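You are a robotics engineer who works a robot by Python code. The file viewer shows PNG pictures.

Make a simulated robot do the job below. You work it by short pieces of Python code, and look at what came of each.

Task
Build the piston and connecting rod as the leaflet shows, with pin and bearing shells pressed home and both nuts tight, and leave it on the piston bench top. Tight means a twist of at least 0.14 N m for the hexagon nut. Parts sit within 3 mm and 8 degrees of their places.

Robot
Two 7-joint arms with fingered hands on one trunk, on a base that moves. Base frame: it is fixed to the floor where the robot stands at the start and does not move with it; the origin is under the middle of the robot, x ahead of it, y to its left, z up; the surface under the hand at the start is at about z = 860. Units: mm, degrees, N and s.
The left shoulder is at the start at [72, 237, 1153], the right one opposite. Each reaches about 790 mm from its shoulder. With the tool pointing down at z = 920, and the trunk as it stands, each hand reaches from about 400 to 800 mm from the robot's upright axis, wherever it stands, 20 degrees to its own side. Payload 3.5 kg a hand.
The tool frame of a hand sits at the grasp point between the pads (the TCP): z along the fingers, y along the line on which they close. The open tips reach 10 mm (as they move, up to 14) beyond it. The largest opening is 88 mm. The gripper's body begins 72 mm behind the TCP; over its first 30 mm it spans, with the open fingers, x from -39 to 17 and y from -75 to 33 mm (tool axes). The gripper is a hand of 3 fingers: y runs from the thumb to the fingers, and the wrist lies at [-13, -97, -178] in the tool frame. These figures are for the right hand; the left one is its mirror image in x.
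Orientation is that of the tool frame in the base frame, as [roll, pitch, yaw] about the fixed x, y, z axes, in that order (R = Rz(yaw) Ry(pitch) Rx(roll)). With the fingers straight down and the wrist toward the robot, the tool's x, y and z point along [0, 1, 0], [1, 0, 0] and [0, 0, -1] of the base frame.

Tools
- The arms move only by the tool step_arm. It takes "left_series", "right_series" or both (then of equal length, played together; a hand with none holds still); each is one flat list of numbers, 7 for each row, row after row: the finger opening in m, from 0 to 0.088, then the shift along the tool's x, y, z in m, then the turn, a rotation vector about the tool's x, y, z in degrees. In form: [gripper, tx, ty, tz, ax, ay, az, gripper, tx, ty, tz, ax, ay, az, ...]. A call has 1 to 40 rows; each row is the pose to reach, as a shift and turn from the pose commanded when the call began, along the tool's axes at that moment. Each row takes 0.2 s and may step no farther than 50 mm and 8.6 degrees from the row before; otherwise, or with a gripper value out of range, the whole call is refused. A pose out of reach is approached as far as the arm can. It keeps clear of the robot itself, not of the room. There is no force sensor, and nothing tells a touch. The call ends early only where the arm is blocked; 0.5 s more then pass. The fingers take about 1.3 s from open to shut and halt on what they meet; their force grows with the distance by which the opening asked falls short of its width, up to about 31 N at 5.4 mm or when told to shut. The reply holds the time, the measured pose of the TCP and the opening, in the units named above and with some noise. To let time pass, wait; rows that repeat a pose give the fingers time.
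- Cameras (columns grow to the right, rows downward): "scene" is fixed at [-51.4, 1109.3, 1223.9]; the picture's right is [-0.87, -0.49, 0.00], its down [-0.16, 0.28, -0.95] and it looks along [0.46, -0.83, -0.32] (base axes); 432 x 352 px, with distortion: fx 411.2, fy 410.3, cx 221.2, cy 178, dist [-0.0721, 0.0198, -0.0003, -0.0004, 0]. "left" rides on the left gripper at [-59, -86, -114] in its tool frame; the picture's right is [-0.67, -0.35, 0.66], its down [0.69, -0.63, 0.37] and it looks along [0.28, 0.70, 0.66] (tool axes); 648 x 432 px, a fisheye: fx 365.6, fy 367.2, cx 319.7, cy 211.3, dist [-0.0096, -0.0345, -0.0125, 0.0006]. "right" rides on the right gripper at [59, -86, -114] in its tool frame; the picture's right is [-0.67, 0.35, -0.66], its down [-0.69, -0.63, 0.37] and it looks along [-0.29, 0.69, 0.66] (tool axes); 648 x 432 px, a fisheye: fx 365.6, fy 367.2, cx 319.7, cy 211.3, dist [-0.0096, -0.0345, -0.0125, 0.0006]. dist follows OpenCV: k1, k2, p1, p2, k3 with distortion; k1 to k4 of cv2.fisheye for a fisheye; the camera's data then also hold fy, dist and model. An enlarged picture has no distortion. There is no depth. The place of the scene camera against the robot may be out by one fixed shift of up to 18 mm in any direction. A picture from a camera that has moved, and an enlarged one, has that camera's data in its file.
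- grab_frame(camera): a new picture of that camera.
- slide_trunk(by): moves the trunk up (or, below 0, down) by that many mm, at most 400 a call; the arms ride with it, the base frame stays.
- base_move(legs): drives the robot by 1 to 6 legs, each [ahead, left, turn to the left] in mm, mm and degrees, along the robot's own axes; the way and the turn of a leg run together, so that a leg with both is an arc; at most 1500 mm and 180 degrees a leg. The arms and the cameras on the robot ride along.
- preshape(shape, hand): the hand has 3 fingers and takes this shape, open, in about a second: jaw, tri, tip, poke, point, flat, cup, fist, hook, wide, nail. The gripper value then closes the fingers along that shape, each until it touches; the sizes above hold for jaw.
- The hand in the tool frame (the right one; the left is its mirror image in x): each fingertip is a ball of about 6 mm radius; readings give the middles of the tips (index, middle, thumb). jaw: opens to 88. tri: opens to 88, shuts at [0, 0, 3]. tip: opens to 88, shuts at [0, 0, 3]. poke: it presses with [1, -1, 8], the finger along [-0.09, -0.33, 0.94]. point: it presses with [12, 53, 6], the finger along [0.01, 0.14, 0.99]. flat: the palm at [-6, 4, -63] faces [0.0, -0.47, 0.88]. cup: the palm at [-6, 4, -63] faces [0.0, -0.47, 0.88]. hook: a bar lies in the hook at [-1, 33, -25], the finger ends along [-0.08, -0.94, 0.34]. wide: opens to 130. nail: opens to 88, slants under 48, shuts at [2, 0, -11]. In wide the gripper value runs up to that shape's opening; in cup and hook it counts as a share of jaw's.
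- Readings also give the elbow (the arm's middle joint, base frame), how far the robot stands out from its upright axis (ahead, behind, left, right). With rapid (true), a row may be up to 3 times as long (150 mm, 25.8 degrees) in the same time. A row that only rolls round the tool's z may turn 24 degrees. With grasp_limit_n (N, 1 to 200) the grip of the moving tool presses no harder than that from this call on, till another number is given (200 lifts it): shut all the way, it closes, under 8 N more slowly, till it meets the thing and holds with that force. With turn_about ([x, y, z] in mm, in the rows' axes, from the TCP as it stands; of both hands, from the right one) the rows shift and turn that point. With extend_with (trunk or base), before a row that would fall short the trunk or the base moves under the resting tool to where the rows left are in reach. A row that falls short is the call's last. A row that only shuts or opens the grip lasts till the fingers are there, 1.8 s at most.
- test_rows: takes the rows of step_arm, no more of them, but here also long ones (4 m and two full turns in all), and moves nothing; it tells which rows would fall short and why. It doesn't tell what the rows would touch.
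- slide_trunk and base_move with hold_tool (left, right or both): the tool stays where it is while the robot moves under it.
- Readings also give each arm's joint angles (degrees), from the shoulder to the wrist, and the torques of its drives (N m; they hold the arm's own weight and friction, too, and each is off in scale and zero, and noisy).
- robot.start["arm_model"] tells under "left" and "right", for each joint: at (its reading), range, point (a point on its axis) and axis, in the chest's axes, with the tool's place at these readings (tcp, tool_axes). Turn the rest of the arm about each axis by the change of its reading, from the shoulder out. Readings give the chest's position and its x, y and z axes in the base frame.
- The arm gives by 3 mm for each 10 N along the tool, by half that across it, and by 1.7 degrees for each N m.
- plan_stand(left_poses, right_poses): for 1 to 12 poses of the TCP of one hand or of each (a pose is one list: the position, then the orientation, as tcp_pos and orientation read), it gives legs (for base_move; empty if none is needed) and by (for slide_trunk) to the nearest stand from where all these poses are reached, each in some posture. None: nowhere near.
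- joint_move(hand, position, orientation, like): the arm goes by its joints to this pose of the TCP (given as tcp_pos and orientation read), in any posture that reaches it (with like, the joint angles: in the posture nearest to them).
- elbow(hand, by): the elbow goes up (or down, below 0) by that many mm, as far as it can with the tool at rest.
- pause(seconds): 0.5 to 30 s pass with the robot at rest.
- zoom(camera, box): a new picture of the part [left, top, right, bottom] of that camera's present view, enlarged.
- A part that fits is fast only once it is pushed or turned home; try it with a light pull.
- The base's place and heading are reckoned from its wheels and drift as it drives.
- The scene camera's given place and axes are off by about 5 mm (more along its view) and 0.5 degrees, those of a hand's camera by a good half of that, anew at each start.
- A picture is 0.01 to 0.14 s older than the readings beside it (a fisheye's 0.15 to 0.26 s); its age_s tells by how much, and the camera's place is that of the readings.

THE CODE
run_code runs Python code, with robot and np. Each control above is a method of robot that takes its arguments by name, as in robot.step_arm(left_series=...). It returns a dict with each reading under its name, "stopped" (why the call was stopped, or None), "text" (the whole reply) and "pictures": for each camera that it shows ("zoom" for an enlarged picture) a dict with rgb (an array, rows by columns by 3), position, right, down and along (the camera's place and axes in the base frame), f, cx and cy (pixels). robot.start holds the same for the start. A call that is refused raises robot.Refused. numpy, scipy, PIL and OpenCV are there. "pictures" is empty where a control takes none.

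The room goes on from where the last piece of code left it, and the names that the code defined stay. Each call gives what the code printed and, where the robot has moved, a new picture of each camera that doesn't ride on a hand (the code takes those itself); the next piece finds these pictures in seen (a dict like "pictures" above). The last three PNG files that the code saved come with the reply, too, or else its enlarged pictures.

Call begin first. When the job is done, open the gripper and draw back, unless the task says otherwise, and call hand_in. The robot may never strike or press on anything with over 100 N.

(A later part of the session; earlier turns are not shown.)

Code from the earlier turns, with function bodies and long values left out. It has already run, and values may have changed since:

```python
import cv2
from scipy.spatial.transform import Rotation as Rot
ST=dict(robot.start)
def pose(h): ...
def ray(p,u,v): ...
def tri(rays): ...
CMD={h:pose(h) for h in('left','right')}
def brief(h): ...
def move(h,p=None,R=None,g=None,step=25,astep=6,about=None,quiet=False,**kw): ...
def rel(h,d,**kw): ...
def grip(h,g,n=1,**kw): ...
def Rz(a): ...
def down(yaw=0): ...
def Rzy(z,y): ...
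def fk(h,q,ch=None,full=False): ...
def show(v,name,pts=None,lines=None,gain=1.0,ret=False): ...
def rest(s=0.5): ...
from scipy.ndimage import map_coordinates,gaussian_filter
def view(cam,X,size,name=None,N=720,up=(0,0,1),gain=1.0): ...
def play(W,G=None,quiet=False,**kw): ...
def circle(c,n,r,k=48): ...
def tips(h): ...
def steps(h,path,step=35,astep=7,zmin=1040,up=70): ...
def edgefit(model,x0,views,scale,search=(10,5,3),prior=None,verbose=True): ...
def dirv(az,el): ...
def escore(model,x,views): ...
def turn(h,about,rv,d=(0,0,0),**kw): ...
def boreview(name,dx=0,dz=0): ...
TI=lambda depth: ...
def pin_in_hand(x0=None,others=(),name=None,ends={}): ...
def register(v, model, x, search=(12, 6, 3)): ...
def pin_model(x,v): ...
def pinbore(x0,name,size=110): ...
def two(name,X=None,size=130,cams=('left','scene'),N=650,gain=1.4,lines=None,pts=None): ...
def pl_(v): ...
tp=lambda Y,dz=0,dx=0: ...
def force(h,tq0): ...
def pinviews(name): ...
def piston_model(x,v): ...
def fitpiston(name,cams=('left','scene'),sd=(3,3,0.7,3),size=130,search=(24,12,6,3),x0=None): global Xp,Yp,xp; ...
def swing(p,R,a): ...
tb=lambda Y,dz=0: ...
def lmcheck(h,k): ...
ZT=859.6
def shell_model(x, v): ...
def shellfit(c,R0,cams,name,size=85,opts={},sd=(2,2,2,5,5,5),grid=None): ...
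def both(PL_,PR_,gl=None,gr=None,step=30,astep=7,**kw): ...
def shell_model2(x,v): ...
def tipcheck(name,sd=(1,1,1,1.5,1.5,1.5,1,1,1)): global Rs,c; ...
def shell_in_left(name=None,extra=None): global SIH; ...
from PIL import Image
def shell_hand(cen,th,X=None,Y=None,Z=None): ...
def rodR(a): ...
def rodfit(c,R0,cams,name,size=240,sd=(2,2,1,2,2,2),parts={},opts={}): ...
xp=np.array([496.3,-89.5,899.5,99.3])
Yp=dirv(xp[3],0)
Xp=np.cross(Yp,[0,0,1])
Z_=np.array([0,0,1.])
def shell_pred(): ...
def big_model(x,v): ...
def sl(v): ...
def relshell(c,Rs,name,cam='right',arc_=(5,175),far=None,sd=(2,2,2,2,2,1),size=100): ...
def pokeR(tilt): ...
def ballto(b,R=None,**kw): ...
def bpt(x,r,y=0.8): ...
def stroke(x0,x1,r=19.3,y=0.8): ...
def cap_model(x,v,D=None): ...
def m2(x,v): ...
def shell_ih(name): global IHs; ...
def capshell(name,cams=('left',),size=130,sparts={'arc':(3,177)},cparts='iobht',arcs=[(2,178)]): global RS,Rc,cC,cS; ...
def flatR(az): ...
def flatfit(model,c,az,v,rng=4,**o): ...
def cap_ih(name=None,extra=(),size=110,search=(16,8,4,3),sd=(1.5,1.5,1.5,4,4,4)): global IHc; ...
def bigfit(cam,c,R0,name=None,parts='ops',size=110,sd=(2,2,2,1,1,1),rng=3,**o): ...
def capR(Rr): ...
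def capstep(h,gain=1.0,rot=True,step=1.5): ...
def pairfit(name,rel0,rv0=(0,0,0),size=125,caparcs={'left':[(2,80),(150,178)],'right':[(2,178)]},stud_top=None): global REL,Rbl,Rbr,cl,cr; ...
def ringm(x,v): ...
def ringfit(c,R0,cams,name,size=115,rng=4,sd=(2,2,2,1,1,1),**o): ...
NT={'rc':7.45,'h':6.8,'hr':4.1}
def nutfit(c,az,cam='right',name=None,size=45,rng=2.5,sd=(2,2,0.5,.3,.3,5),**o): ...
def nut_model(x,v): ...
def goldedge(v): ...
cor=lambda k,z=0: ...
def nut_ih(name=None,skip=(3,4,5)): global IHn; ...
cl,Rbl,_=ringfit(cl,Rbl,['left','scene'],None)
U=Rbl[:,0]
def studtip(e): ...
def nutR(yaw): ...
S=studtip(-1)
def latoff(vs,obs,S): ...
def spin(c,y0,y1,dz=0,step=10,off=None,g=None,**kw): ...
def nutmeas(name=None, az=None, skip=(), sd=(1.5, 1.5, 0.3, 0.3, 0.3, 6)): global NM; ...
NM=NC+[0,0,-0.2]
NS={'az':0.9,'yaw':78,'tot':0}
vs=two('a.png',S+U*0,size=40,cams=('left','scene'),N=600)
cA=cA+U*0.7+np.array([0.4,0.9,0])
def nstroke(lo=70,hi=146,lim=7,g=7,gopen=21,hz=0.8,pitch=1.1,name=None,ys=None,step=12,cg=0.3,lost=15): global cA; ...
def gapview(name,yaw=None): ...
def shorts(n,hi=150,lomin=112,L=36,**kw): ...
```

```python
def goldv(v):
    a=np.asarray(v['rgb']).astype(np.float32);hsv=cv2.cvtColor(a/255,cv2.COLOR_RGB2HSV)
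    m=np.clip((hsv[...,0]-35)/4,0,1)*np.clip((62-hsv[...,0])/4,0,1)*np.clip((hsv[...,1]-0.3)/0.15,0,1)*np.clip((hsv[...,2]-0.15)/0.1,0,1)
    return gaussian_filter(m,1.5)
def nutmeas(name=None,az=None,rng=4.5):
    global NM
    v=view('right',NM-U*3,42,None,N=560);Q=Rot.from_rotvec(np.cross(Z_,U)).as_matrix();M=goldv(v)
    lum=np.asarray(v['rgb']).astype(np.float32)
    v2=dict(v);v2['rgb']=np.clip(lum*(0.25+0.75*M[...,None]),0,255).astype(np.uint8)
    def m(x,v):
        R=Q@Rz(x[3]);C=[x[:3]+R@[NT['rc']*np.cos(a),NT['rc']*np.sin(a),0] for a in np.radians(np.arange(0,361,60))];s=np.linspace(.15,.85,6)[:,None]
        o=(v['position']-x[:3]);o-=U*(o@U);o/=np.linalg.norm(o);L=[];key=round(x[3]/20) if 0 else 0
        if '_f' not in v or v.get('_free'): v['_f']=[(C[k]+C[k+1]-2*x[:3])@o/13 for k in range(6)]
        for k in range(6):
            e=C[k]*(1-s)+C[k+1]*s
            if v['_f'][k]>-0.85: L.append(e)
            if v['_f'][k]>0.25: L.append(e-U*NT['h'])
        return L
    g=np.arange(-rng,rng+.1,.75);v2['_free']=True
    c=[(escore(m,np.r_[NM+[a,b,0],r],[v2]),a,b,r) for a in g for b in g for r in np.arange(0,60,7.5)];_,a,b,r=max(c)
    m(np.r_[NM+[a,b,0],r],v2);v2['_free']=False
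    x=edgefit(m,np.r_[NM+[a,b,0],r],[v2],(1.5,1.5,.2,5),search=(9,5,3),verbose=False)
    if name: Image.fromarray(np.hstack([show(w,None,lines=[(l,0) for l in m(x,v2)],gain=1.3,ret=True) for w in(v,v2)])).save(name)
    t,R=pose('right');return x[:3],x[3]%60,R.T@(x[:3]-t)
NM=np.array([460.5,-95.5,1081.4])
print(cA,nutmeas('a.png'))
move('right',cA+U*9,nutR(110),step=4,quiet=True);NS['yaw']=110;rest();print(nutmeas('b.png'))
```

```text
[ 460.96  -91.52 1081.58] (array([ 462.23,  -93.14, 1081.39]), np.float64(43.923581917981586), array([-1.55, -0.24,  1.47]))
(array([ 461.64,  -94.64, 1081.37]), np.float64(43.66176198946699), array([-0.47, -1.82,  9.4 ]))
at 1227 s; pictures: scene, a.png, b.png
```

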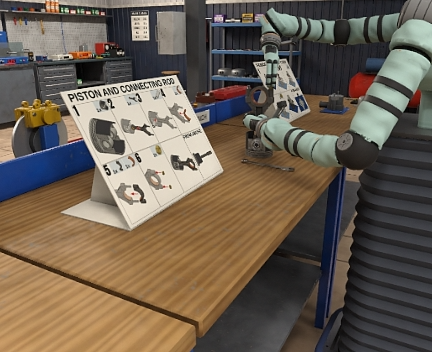

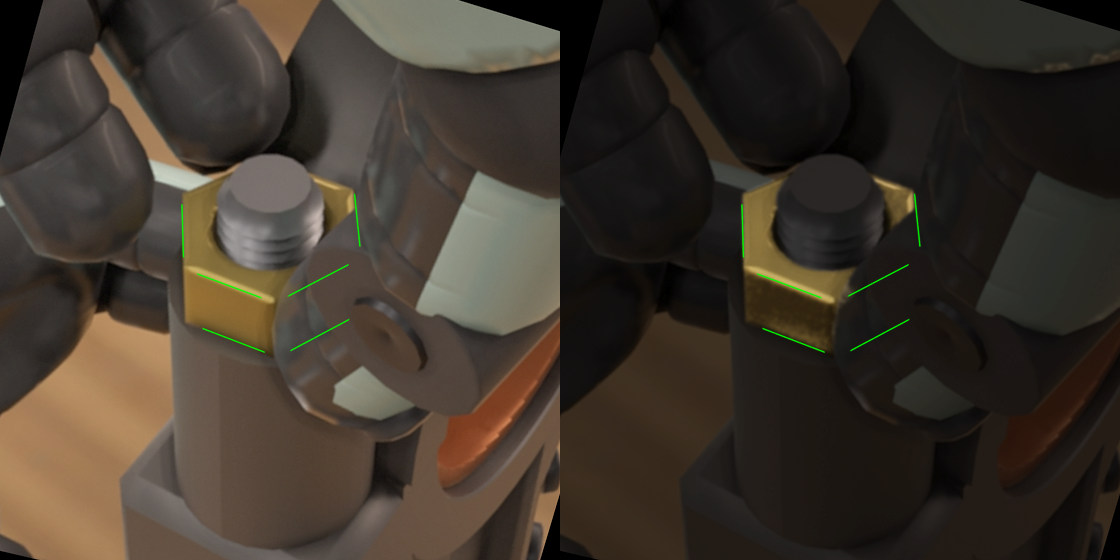

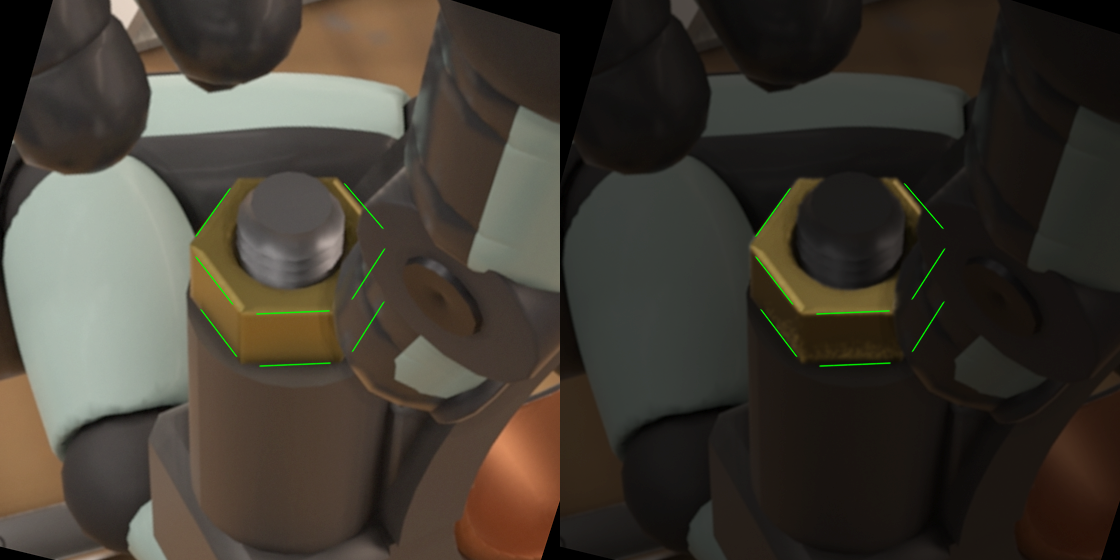

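```python
cA=cA+nutR(110)@np.array([-0.7,-1.5,0]);NS['az']=43.7;NM=np.array([461.6,-94.3,1081.0]);print(cA)
def avgtq(h='right',n=4):
    T=[]
    for k in range(n): rest(0.5);T.append(ST[h+'_joint torques'])
    return np.mean(T,0),np.std(T,0)
def wrench(h,d,P=None):
    q=ST[h+'_joint angles'];P0,RR,pts,axs=fk(h,q,None,True);P=P0 if P is None else P
    J=np.hstack([np.cross(axs,P-pts)/1000,axs]);w=np.array([1,1,1,1.5,4,4,4.])
    return np.linalg.lstsq(J*w[:,None],d*w,rcond=None)[0]
ys=134;yaws=[ys-8*k for k in range(1,6)]
spin(cA+U*9,110,ys+6,g=21);move('right',cA+U*1.0,nutR(ys),step=4,quiet=True)
B=[];y0=ys
for y in yaws:
    spin(cA+U*1.0,y0,y,step=4);y0=y;m,s=avgtq();B.append(m)
print('noise',s.round(3))
spin(cA+U*1.0,y0,ys+6,step=12);spin(cA+U*1.0,ys+6,ys,step=4)
NS['yaw']=ys;rest();print(nutmeas('a.png'))
```

```text
[ 462.13  -92.69 1081.64]
noise [0.08 0.12 0.05 0.02 0.02 0.02 0.01]
(array([ 462.29,  -93.37, 1080.99]), np.float64(43.91559670225728), array([ 0.75, -1.03,  0.35]))
at 1246 s; pictures: scene, a.png
```

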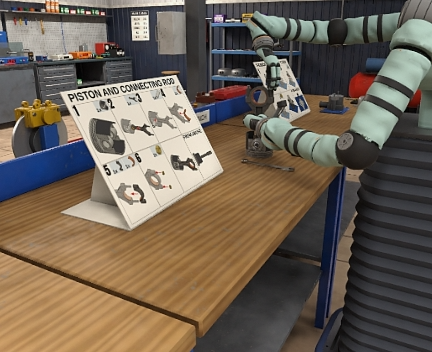

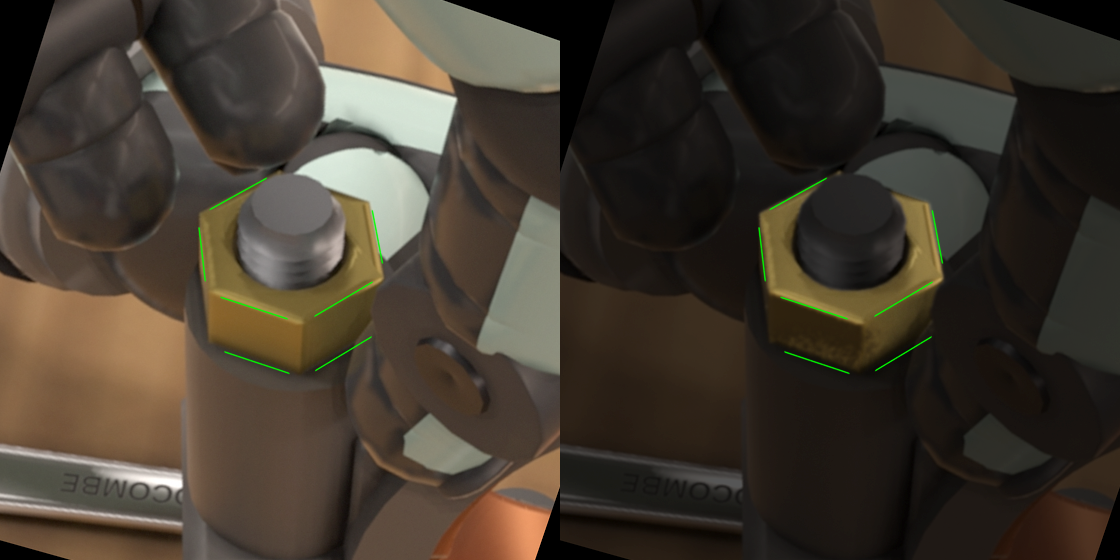

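```python
grip('right',0,1,grasp_limit_n=20,quiet=True);rest();print(ST['right_fingertips'],ST['right_opening'])
tl0,_=avgtq('left',3)
y0=ys;ims=[]
for y,b in zip(yaws,B):
    spin(cA+U*1.0,y0,y,step=4);y0=y;m,s=avgtq();W=wrench('right',m-b)
    print(y,'F',W[:3].round(1),'T',W[3:].round(3),ST['right_fingertips'],ST['right_opening'])
    v=view('right',NM-U*3,42,None,N=380);ims.append(show(v,None,gain=1.3,ret=True))
    if W[5]<-0.45: break
tl1,_=avgtq('left',3);print('left',wrench('left',tl1-tl0).round(3))
Image.fromarray(np.hstack(ims)).save('a.png')
two('c.png',S+U*-2,size=45,cams=('left','scene'),N=500)
grip('right',21,3,quiet=True);rest();NS['yaw']=y0;print(nutmeas('b.png'))
```

```text
[[7.7, 5.0, 3.8], [-8.4, 10.2, 5.0], [0.0, -8.4, 2.3]] 3.0
126 F [-1.8  4.9 -2.5] T [ 0.08 -0.2  -0.09] [[6.0, -0.3, 1.6], [-8.9, -5.5, -3.7], [-1.2, 5.2, -2.2]] 0.3
118 F [-1.1  5.  -3.5] T [ 0.12 -0.13 -0.13] [[6.2, -0.4, 1.4], [-8.9, -5.5, -3.7], [-0.9, 4.9, -3.0]] 0.3
110 F [-3.1  4.3 -4.1] T [ 0.14 -0.25 -0.18] [[7.7, -1.7, 1.2], [-8.9, -5.5, -3.7], [-0.1, 4.9, -1.8]] 0.1
102 F [-1.7  5.5 -4.1] T [ 0.12 -0.13 -0.12] [[7.7, -1.7, 1.2], [-8.9, -5.5, -3.7], [0.2, 4.8, -1.6]] 0.0
94 F [-1.5  6.4 -4.5] T [ 0.07 -0.04 -0.05] [[7.7, -1.7, 1.2], [-8.9, -5.5, -3.7], [-0.4, 4.6, -2.8]] 0.0
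left [ 2.83 -6.78  2.07 -0.32 -0.31 -0.03]
(array([ 464.1 ,  -93.07, 1081.01]), np.float64(40.2172536580372), array([-1.68,  2.09,  6.61]))
at 1267 s; pictures: scene, a.png, c.png, b.png
```

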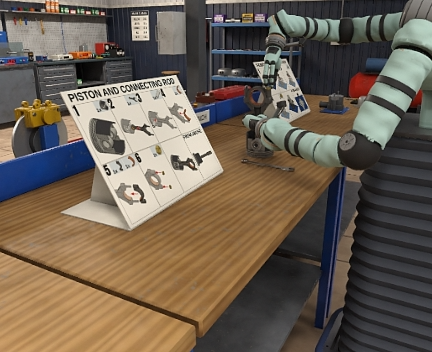

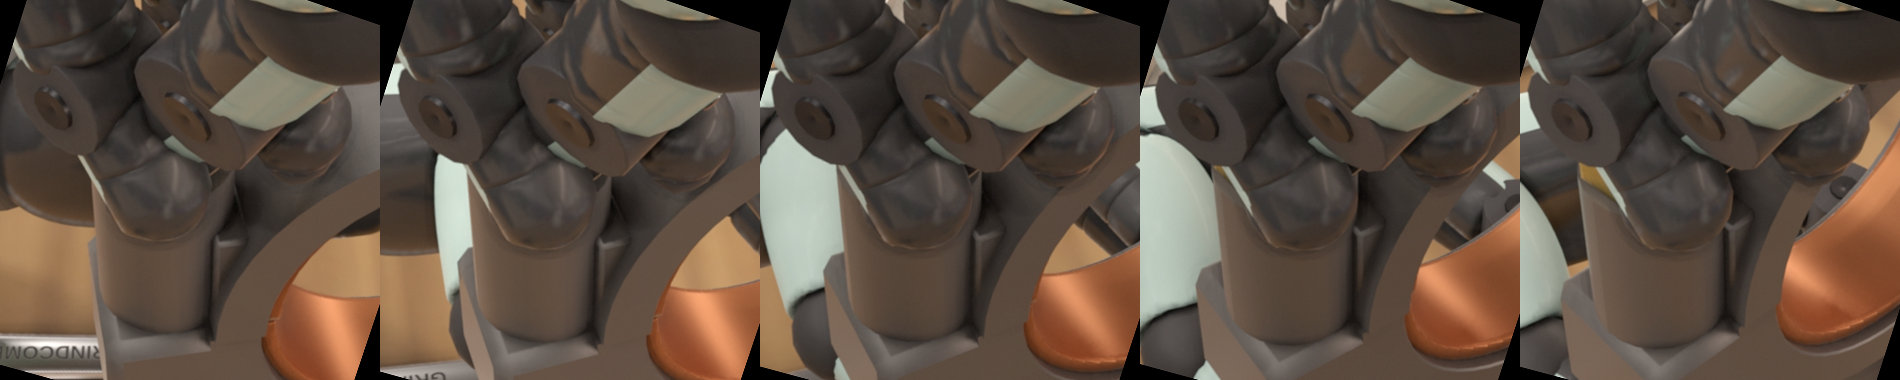

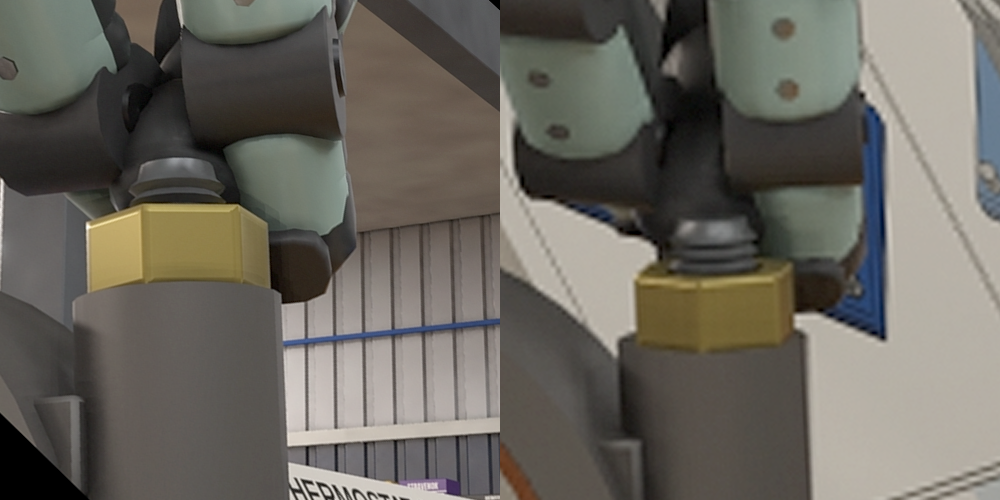

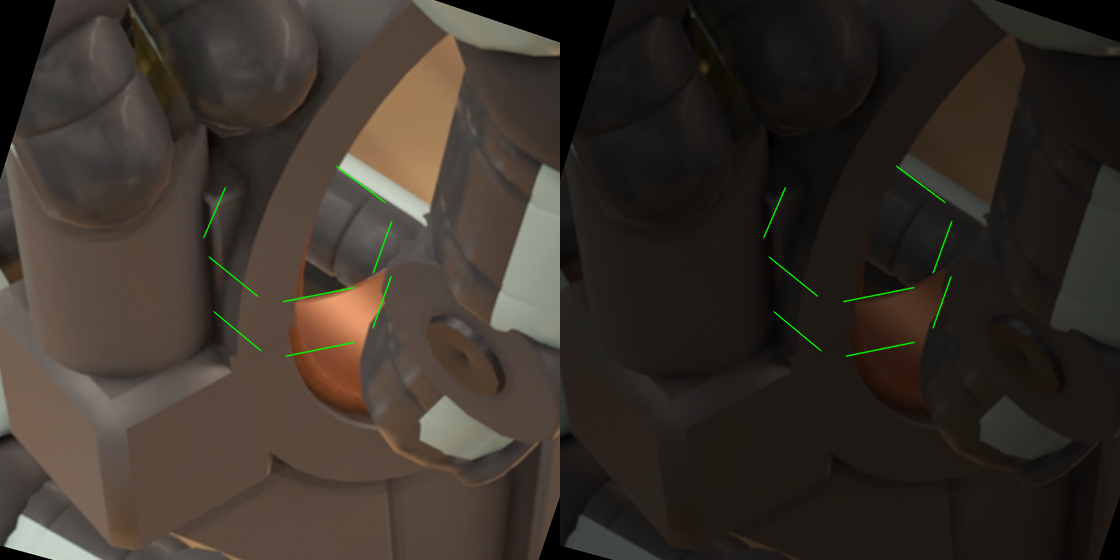

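```python
two('a.png',xp[:3]+Z_*75,size=300,cams=('scene','left','right'),N=620)
print(brief('right'),ST['right_fingertips'],brief('left'),ST['left_fingertips'])
tl2,_=avgtq('left',2);print('left',wrench('left',tl2-tl0).round(3))
```

```text
right: [462.4, -95.2, 1087.6] [-179.2, 1.5, -175.9] open 20.7 q [79.8, 34.7, -65.7, 85.5, 121.2, -72.4, -12.9] [[7.4, 15.5, 4.2], [-6.9, 18.2, 3.8], [-0.1, -17.0, 2.2]] left: [493.0, -80.4, 987.3] [-97.4, 89.7, -177.1] open 20.4 q [15.4, 24.8, -30.5, 91.3, 120.4, -12.0, 3.8] [[-2.8, 14.8, 3.2], [9.7, 15.2, 3.1], [-0.6, -17.8, 2.5]]
left [  6.45 -16.93  -1.02  -0.18  -0.12  -0.06]
at 1268 s; pictures: scene, a.png
```

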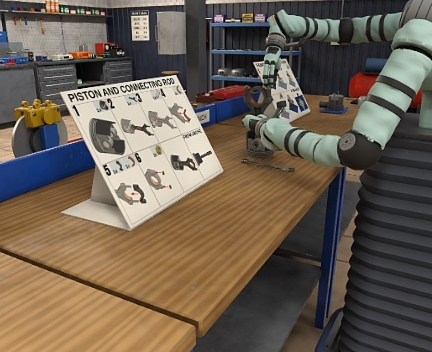

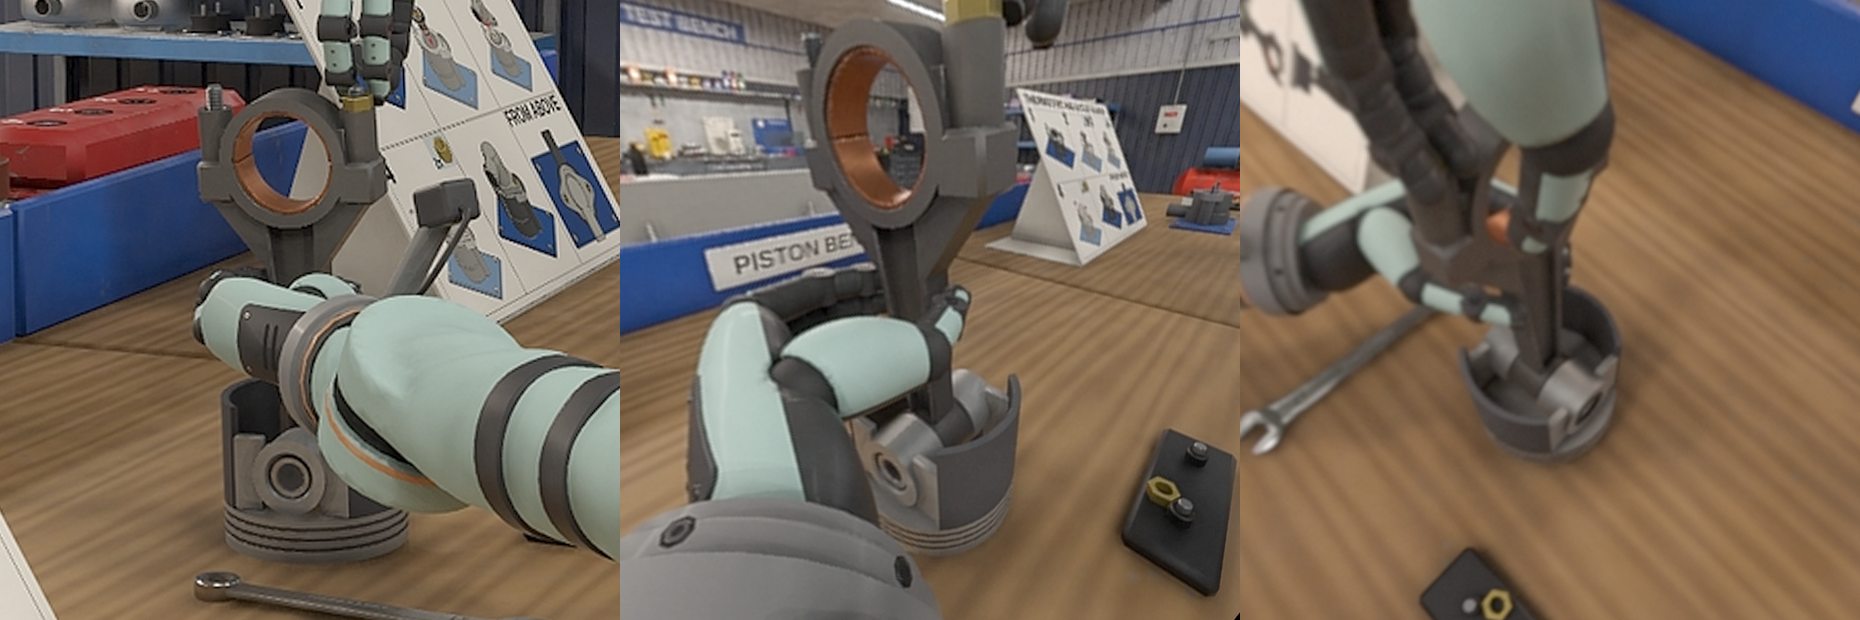

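```python
rel('right',-dirv(100,0)*38,step=2.5);rest(1)
rel('right',Z_*25,step=8,quiet=True);rest()
tl2,_=avgtq('left',2);print('left',wrench('left',tl2-tl0).round(3),brief('left'),ST['left_fingertips'])
two('a.png',xp[:3]+Z_*75,size=300,cams=('scene','left','right'),N=620)
```

```text
right: [469.6, -132.0, 1082.9] [-178.5, 1.4, -176.0] open 21.1 q [77.8, 39.3, -64.8, 87.8, 123.0, -74.1, -15.1] err (array([ 0.9, -1.9,  0.3]), array([-0.2, -0.1, -0. ]))
left [-0.08 -0.36  3.17 -1.15 -1.09 -0.28] left: [495.0, -86.0, 985.4] [-81.0, 89.5, -160.8] open 19.6 q [15.7, 24.3, -31.4, 91.3, 119.6, -10.8, 3.6] [[-1.6, 15.4, 2.7], [9.3, 15.2, 2.4], [0.7, -17.2, 1.7]]
at 1275 s; pictures: scene, a.png
```

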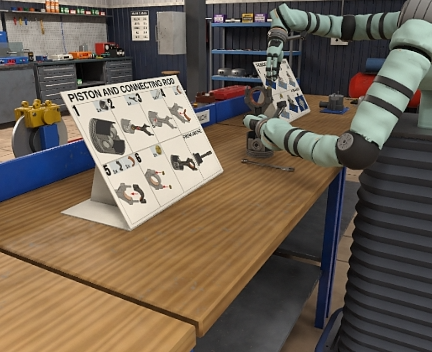

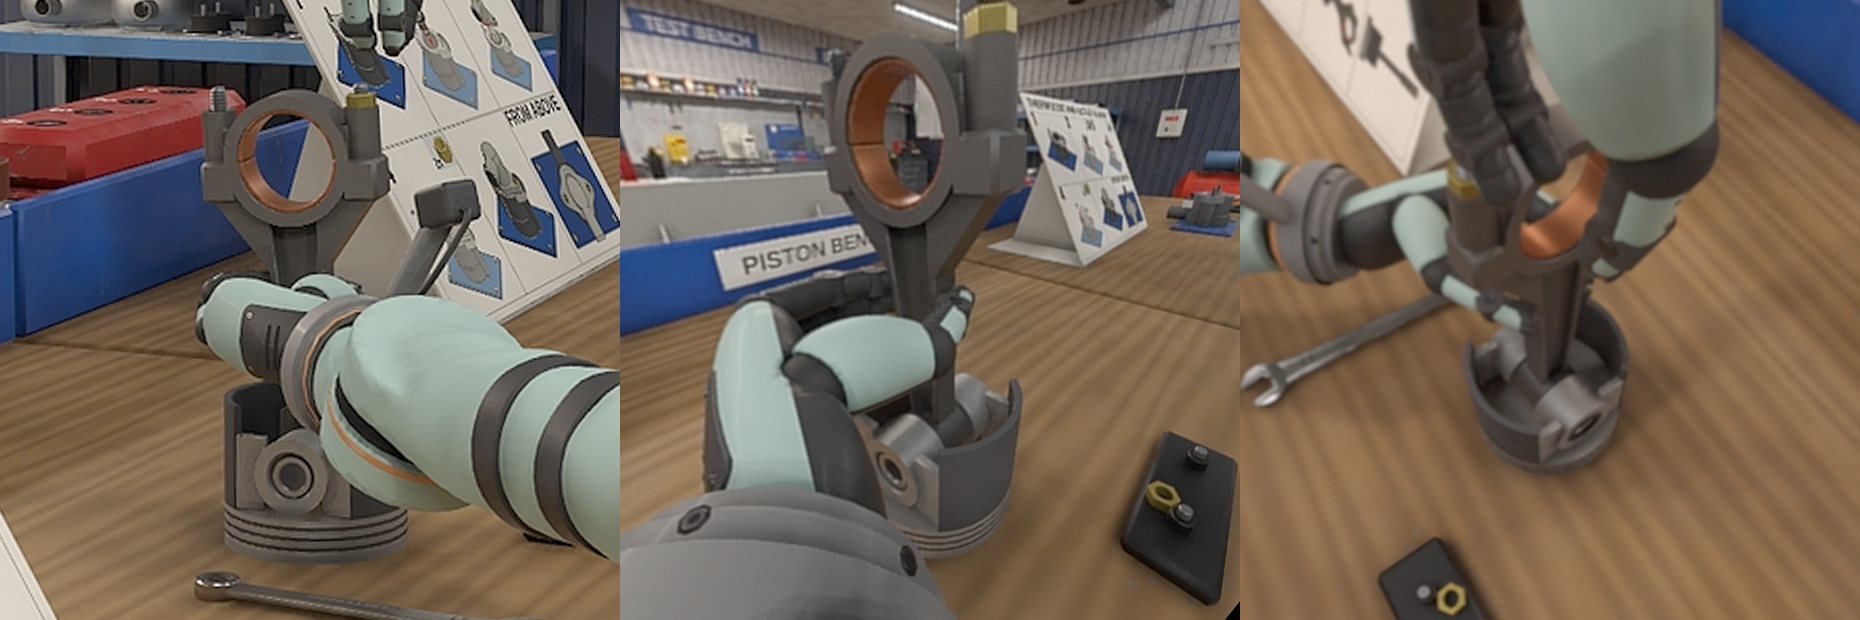

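```python
move('right',np.array([440,-170,1130.]),down(70),step=15,quiet=True);rest()
best=None
for dy in(8,12,16,20):
  for tl in(-3,-6,-9):
    R0=Rot.from_rotvec(Xp*tl,degrees=True).as_matrix()@Rbl;c=cl+Yp*dy
    if best is None: vs=[view(cm,cl+Yp*14,125,None,N=700) for cm in('left','scene','right')]
    for v in vs: v['R0']=R0;v['studs']=(1,)
    for a in np.arange(-4,4.1,1):
      for b in np.arange(-4,4.1,1):
        s=escore(ringm,np.r_[c+Xp*a+Z_*b,0,0,0],vs)
        if best is None or s>best[0]: best=(s,c+Xp*a+Z_*b,R0)
c2,R2,_=ringfit(best[1],best[2],['left','scene','right'],'a.png',studs=(1,),sd=(2,2,2,2,2,2))
print(R2,c2-R2[:,0]*150.5,R2.T@(tips('left')-c2).T)
```

```text
['left', 'scene', 'right'] big [ 497.1  -78.9 1050. ] rot [-0.94 -0.45  0.45] score 1.87
[[-0.03  0.98 -0.21]
 [ 0.08  0.21  0.97]
 [ 1.    0.01 -0.09]] [501.27 -91.27 900.07] [[-63.71 -74.53 -65.36]
 [ 10.88  10.54 -21.7 ]
 [ -4.52  -3.24  -2.21]]
at 1277 s; pictures: scene
```

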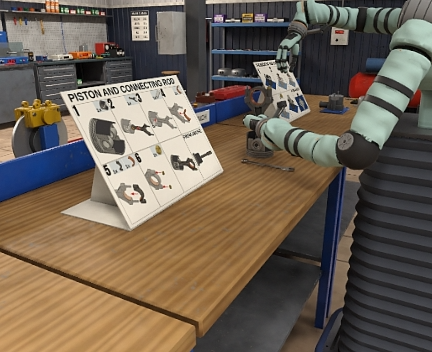

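```python
vs=[view(cm,c2,130,None,N=620) for cm in('left','scene','right')]
for v in vs: v['R0']=R2;v['studs']=(1,)
Image.fromarray(np.hstack([show(v,None,lines=[(l,0) for l in ringm(np.r_[c2,0,0,0],v)],gain=1.4,ret=True) for v in vs])).save('b.png')
vs2=two('c.png',xp[:3],size=150,cams=('left','scene','right'),N=620,lines=lambda v:[(circle(np.r_[xp[:2],ZT],Z_,42),0),(circle(xp[:3]+Yp*35.7,Yp,17.5),1),(circle(xp[:3]-Yp*35.7,Yp,17.5),1)])
```

```text
at 1277 s; pictures: b.png, c.png
```

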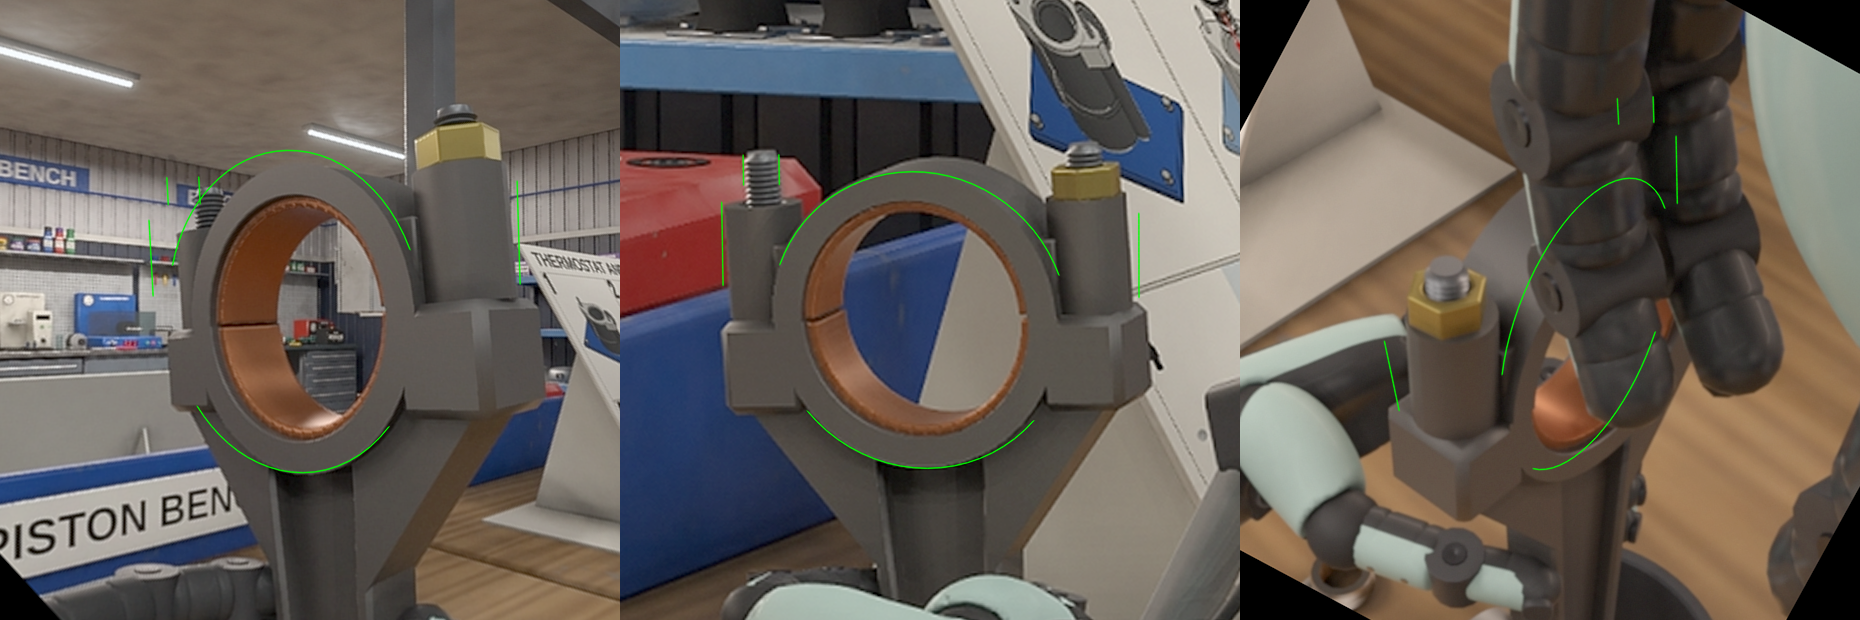

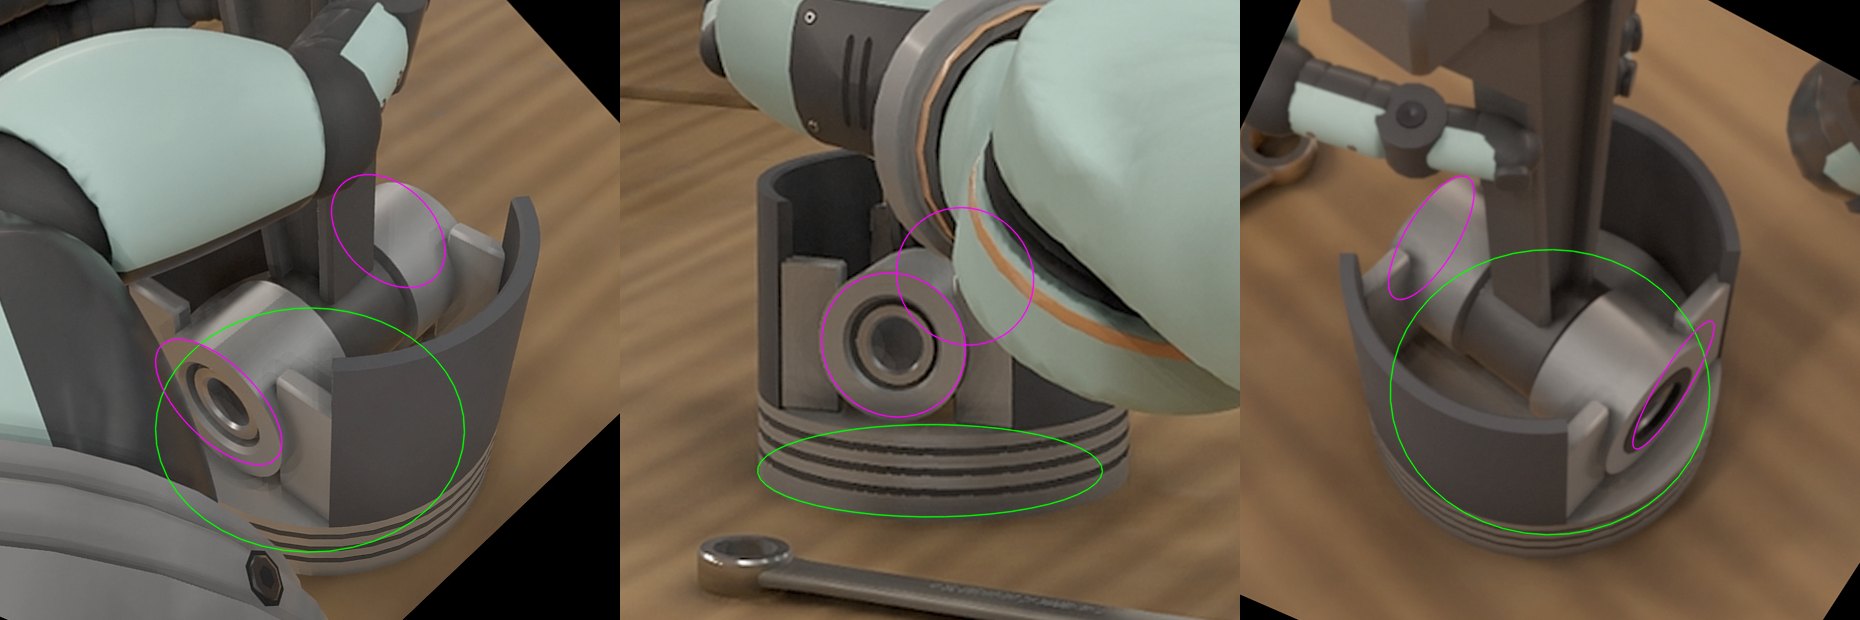

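```python
sn=tri([ray(vs[0],453,111),ray(vs[1],463,146),ray(vs[2],207,266)]);print(sn)
vsf=fitpiston('a.png',cams=('left','scene','right'),sd=(3,3,0.5,4),x0=np.array([491.5,-89,899.8,92]))
R0=rodR(0);c0=sn[0]-Z_*34+Xp*36
cl,Rbl,_=ringfit(c0,R0,['left','scene'],'b.png',studs=(1,),sd=(2,2,2,2,2,2))
print(Rbl,cl-Rbl[:,0]*150.5,Rbl.T@(tips('left')-cl).T)
```

```text
(array([ 465.3 ,  -85.94, 1085.56]), [0.3004809820957138, 0.3752649593870546, 0.20336682873302])
fit [490.05 -90.61 899.52  94.12] inl 0.69
['left', 'scene'] big [ 499.84  -84.52 1048.53] rot [ 1.97 -2.52  1.78] score 3.14
[[ 0.03  0.99 -0.11]
 [ 0.05  0.11  0.99]
 [ 1.   -0.03 -0.04]] [495.79 -91.53 898.25] [[-61.21 -72.09 -64.46]
 [ 12.31  12.38 -20.21]
 [ -0.16   0.63  -1.37]]
at 1277 s; pictures: a.png, b.png
```

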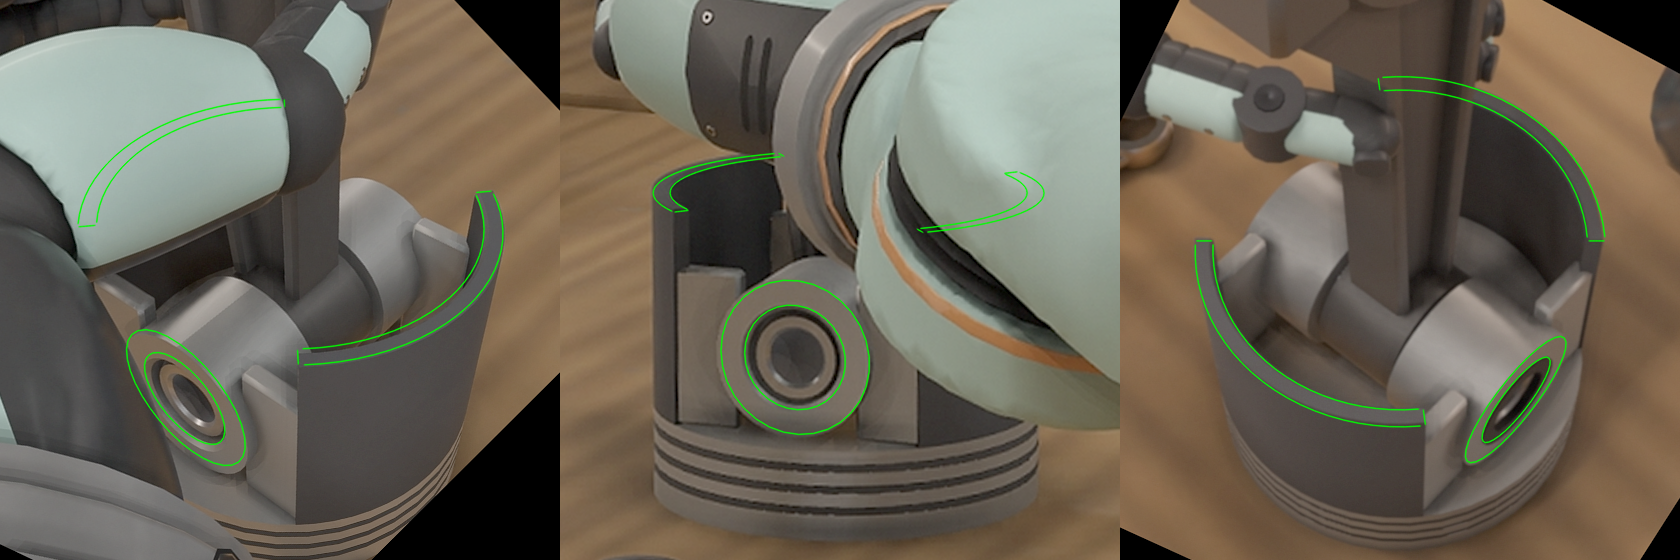

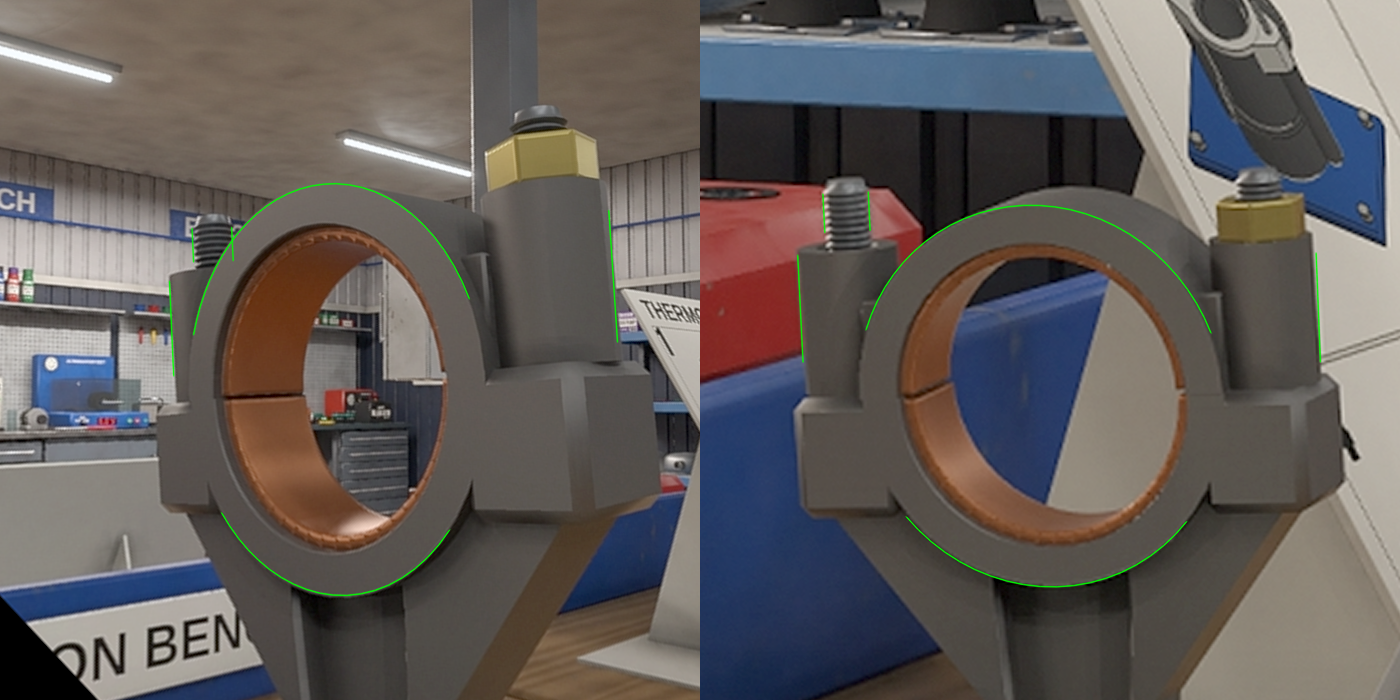

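```python
grip('left',30,3,quiet=True);rest()
Rh=Rzy(-Yp,Xp);phl=xp[:3]+Z_*86+Yp*3+Xp*1.0
move('left',phl,Rh,step=2,astep=2);rest()
cl,Rbl,_=ringfit(xp[:3]+rodR(4.5)[:,0]*149.5,rodR(4.5),['left','scene'],'b.png',studs=(1,),sd=(2,2,2,2,2,2),rng=6)
print(Rbl,cl-Rbl[:,0]*150.5,Rbl.T@(tips('left')-cl).T)
```

```text
left: [490.5, -87.5, 983.9] [-123.5, 89.8, 150.4] open 31.0 q [16.8, 24.0, -29.1, 88.5, 124.5, -21.4, 4.2] err (array([-0.3,  0.1, -1.6]), array([ 0.1,  0.2, -0.2]))
['left', 'scene'] big [ 507.55  -88.67 1054.56] rot [-1.82 -3.67 -1.83] score 1.81
[[ 0.04  1.   -0.04]
 [ 0.07  0.04  1.  ]
 [ 1.   -0.05 -0.07]] [501.11 -98.86 904.55] [[-67.08 -79.31 -71.57]
 [  6.18   7.5  -36.08]
 [  4.25   5.1    4.6 ]]
at 1281 s; pictures: scene, b.png
```

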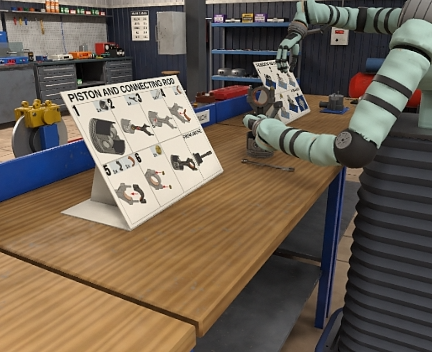

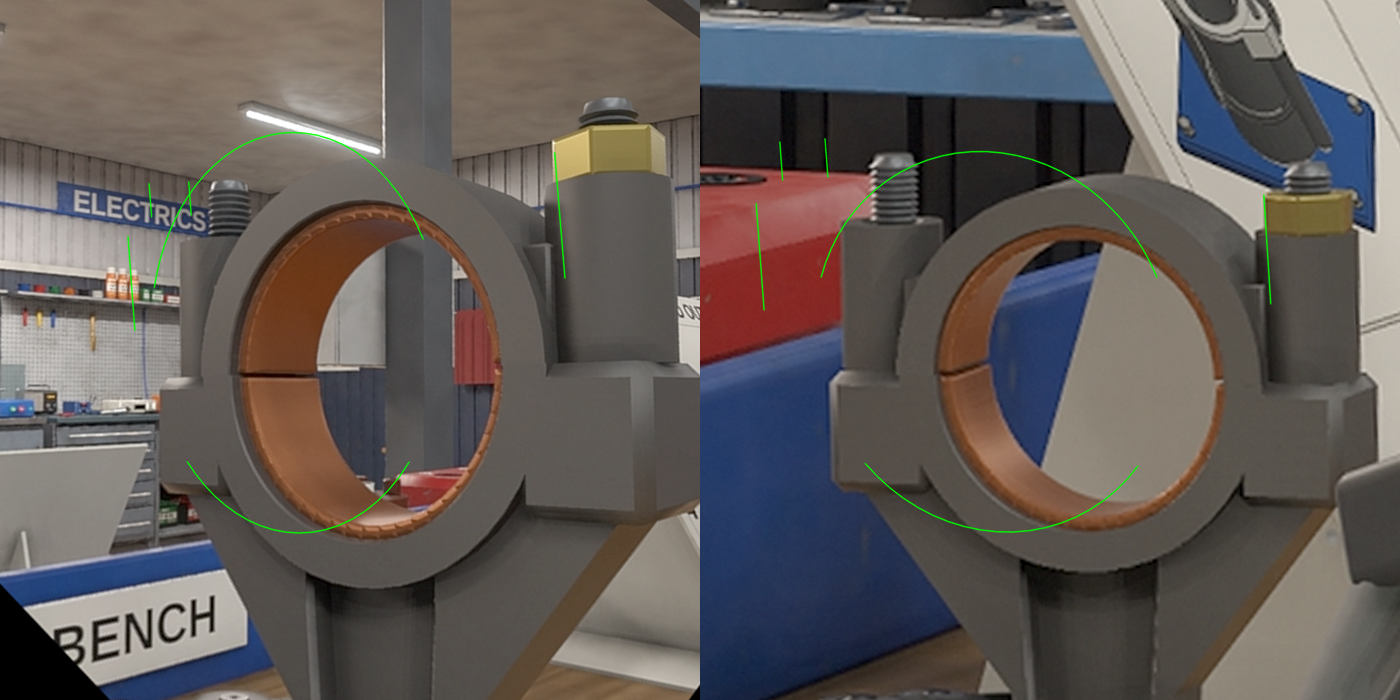

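```python
cl,Rbl,_=ringfit(xp[:3]+rodR(0.5)[:,0]*149.5,rodR(0.5),['left','scene'],'b.png',studs=(1,),sd=(2,2,2,1.5,1.5,1.5),rng=5)
print(Rbl,cl-Rbl[:,0]*150.5,Rbl.T@(tips('left')-cl).T)
```

```text
['left', 'scene'] big [ 493.3   -89.56 1048.23] rot [ 1.2   0.09 -1.36] score 2.9
[[-0.01  1.   -0.09]
 [-0.    0.09  1.  ]
 [ 1.    0.02  0.  ]] [495.53 -89.14 897.75] [[-61.35 -73.66 -63.29]
 [ 16.44  17.02 -25.95]
 [ -0.86  -0.87   1.39]]
at 1281 s; pictures: b.png
```

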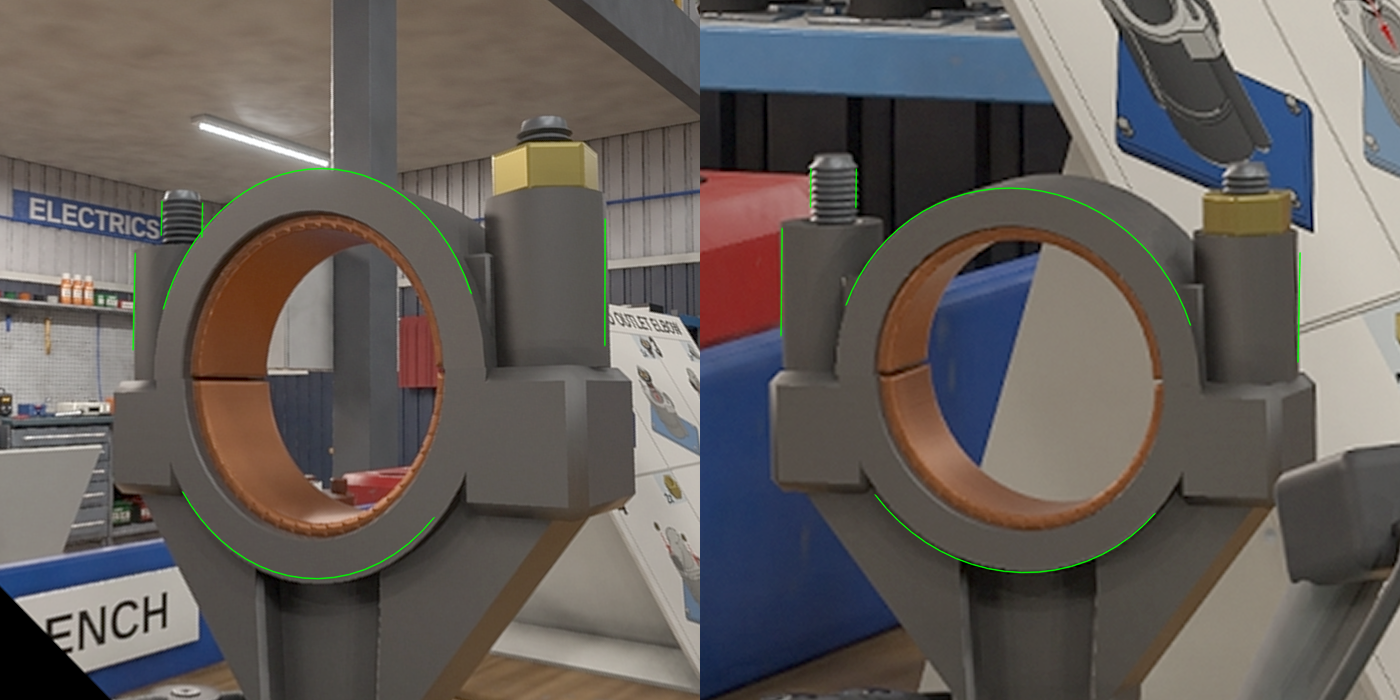

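```python
grip('left',0,1,grasp_limit_n=28);rest();print(ST['left_fingertips'])
p0,R0=CMD['left'];play({'left':[swing(p0,R0,-a) for a in np.linspace(0,6.5,7)[1:]]});rest()
cl,Rbl,_=ringfit(xp[:3]+rodR(-6.5)[:,0]*149.5,rodR(-6.5),['left','scene'],'b.png',studs=(1,),sd=(2,2,2,1.5,1.5,1.5),rng=5)
print(Rbl,cl-Rbl[:,0]*150.5,Rbl.T@(tips('left')-cl).T)
n2=np.array([387.8,-159.6,878.])
steps('right',[(np.array([410,-180,1030.]),down(50)),(n2+Z_*45,down(40))],step=25,zmin=0);rest()
n2,a2,v=nutfit(n2,7,name='a.png',size=50,rng=3)
```

```text
left: [490.3, -87.5, 984.1] [-123.5, 89.8, 150.4] open 23.8 q [16.7, 24.1, -29.2, 88.6, 124.5, -21.3, 4.3] err (array([-0.5,  0.1, -1.4]), array([ 0.1,  0.2, -0.2]))
[[-10.8, 13.3, 2.6], [8.1, 13.9, 2.5], [-0.5, -19.2, 2.2]]
left: [482.0, -89.2, 984.2] [88.9, 83.9, 2.7] open 16.9 q [13.0, 18.3, -22.8, 87.6, 126.9, -29.0, -5.3] err (array([ 0.9, -1. , -0.9]), array([-0.1,  0.4, -0.3]))
['left', 'scene'] big [ 478.68  -91.87 1049.19] rot [ 0.24 -1.73 -4.46] score 1.96
[[-0.19  0.98 -0.07]
 [ 0.02  0.08  1.  ]
 [ 0.98  0.19 -0.03]] [507.55 -94.3  901.5 ] [[-58.32 -74.82 -61.74]
 [  6.12   5.58 -27.86]
 [  2.49   3.25   3.79]]
right: [410.5, -182.2, 1030.1] [179.8, 0.2, 140.0] open 21.1 q [71.9, 54.8, -75.0, 121.5, 73.3, -61.8, 57.4] (array([ 0.5, -2.2,  0.1]), array([ 0. , -0.3,  0. ])) [284.8, -540.2, 1249.5]
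right: [388.4, -160.0, 924.2] [179.7, 0.5, 130.0] open 21.1 q [57.3, 43.0, -78.5, 117.1, 49.1, -69.2, 76.0] (array([ 0.6, -0.4,  1.2]), array([-0.2, -0.6,  0. ])) [275.7, -510.8, 1154.0]
nut [ 386.96 -159.93  877.96] az 6.9 tilt [ 0.01 -0.04] score 3.97
at 1290 s; pictures: scene, b.png, a.png
```

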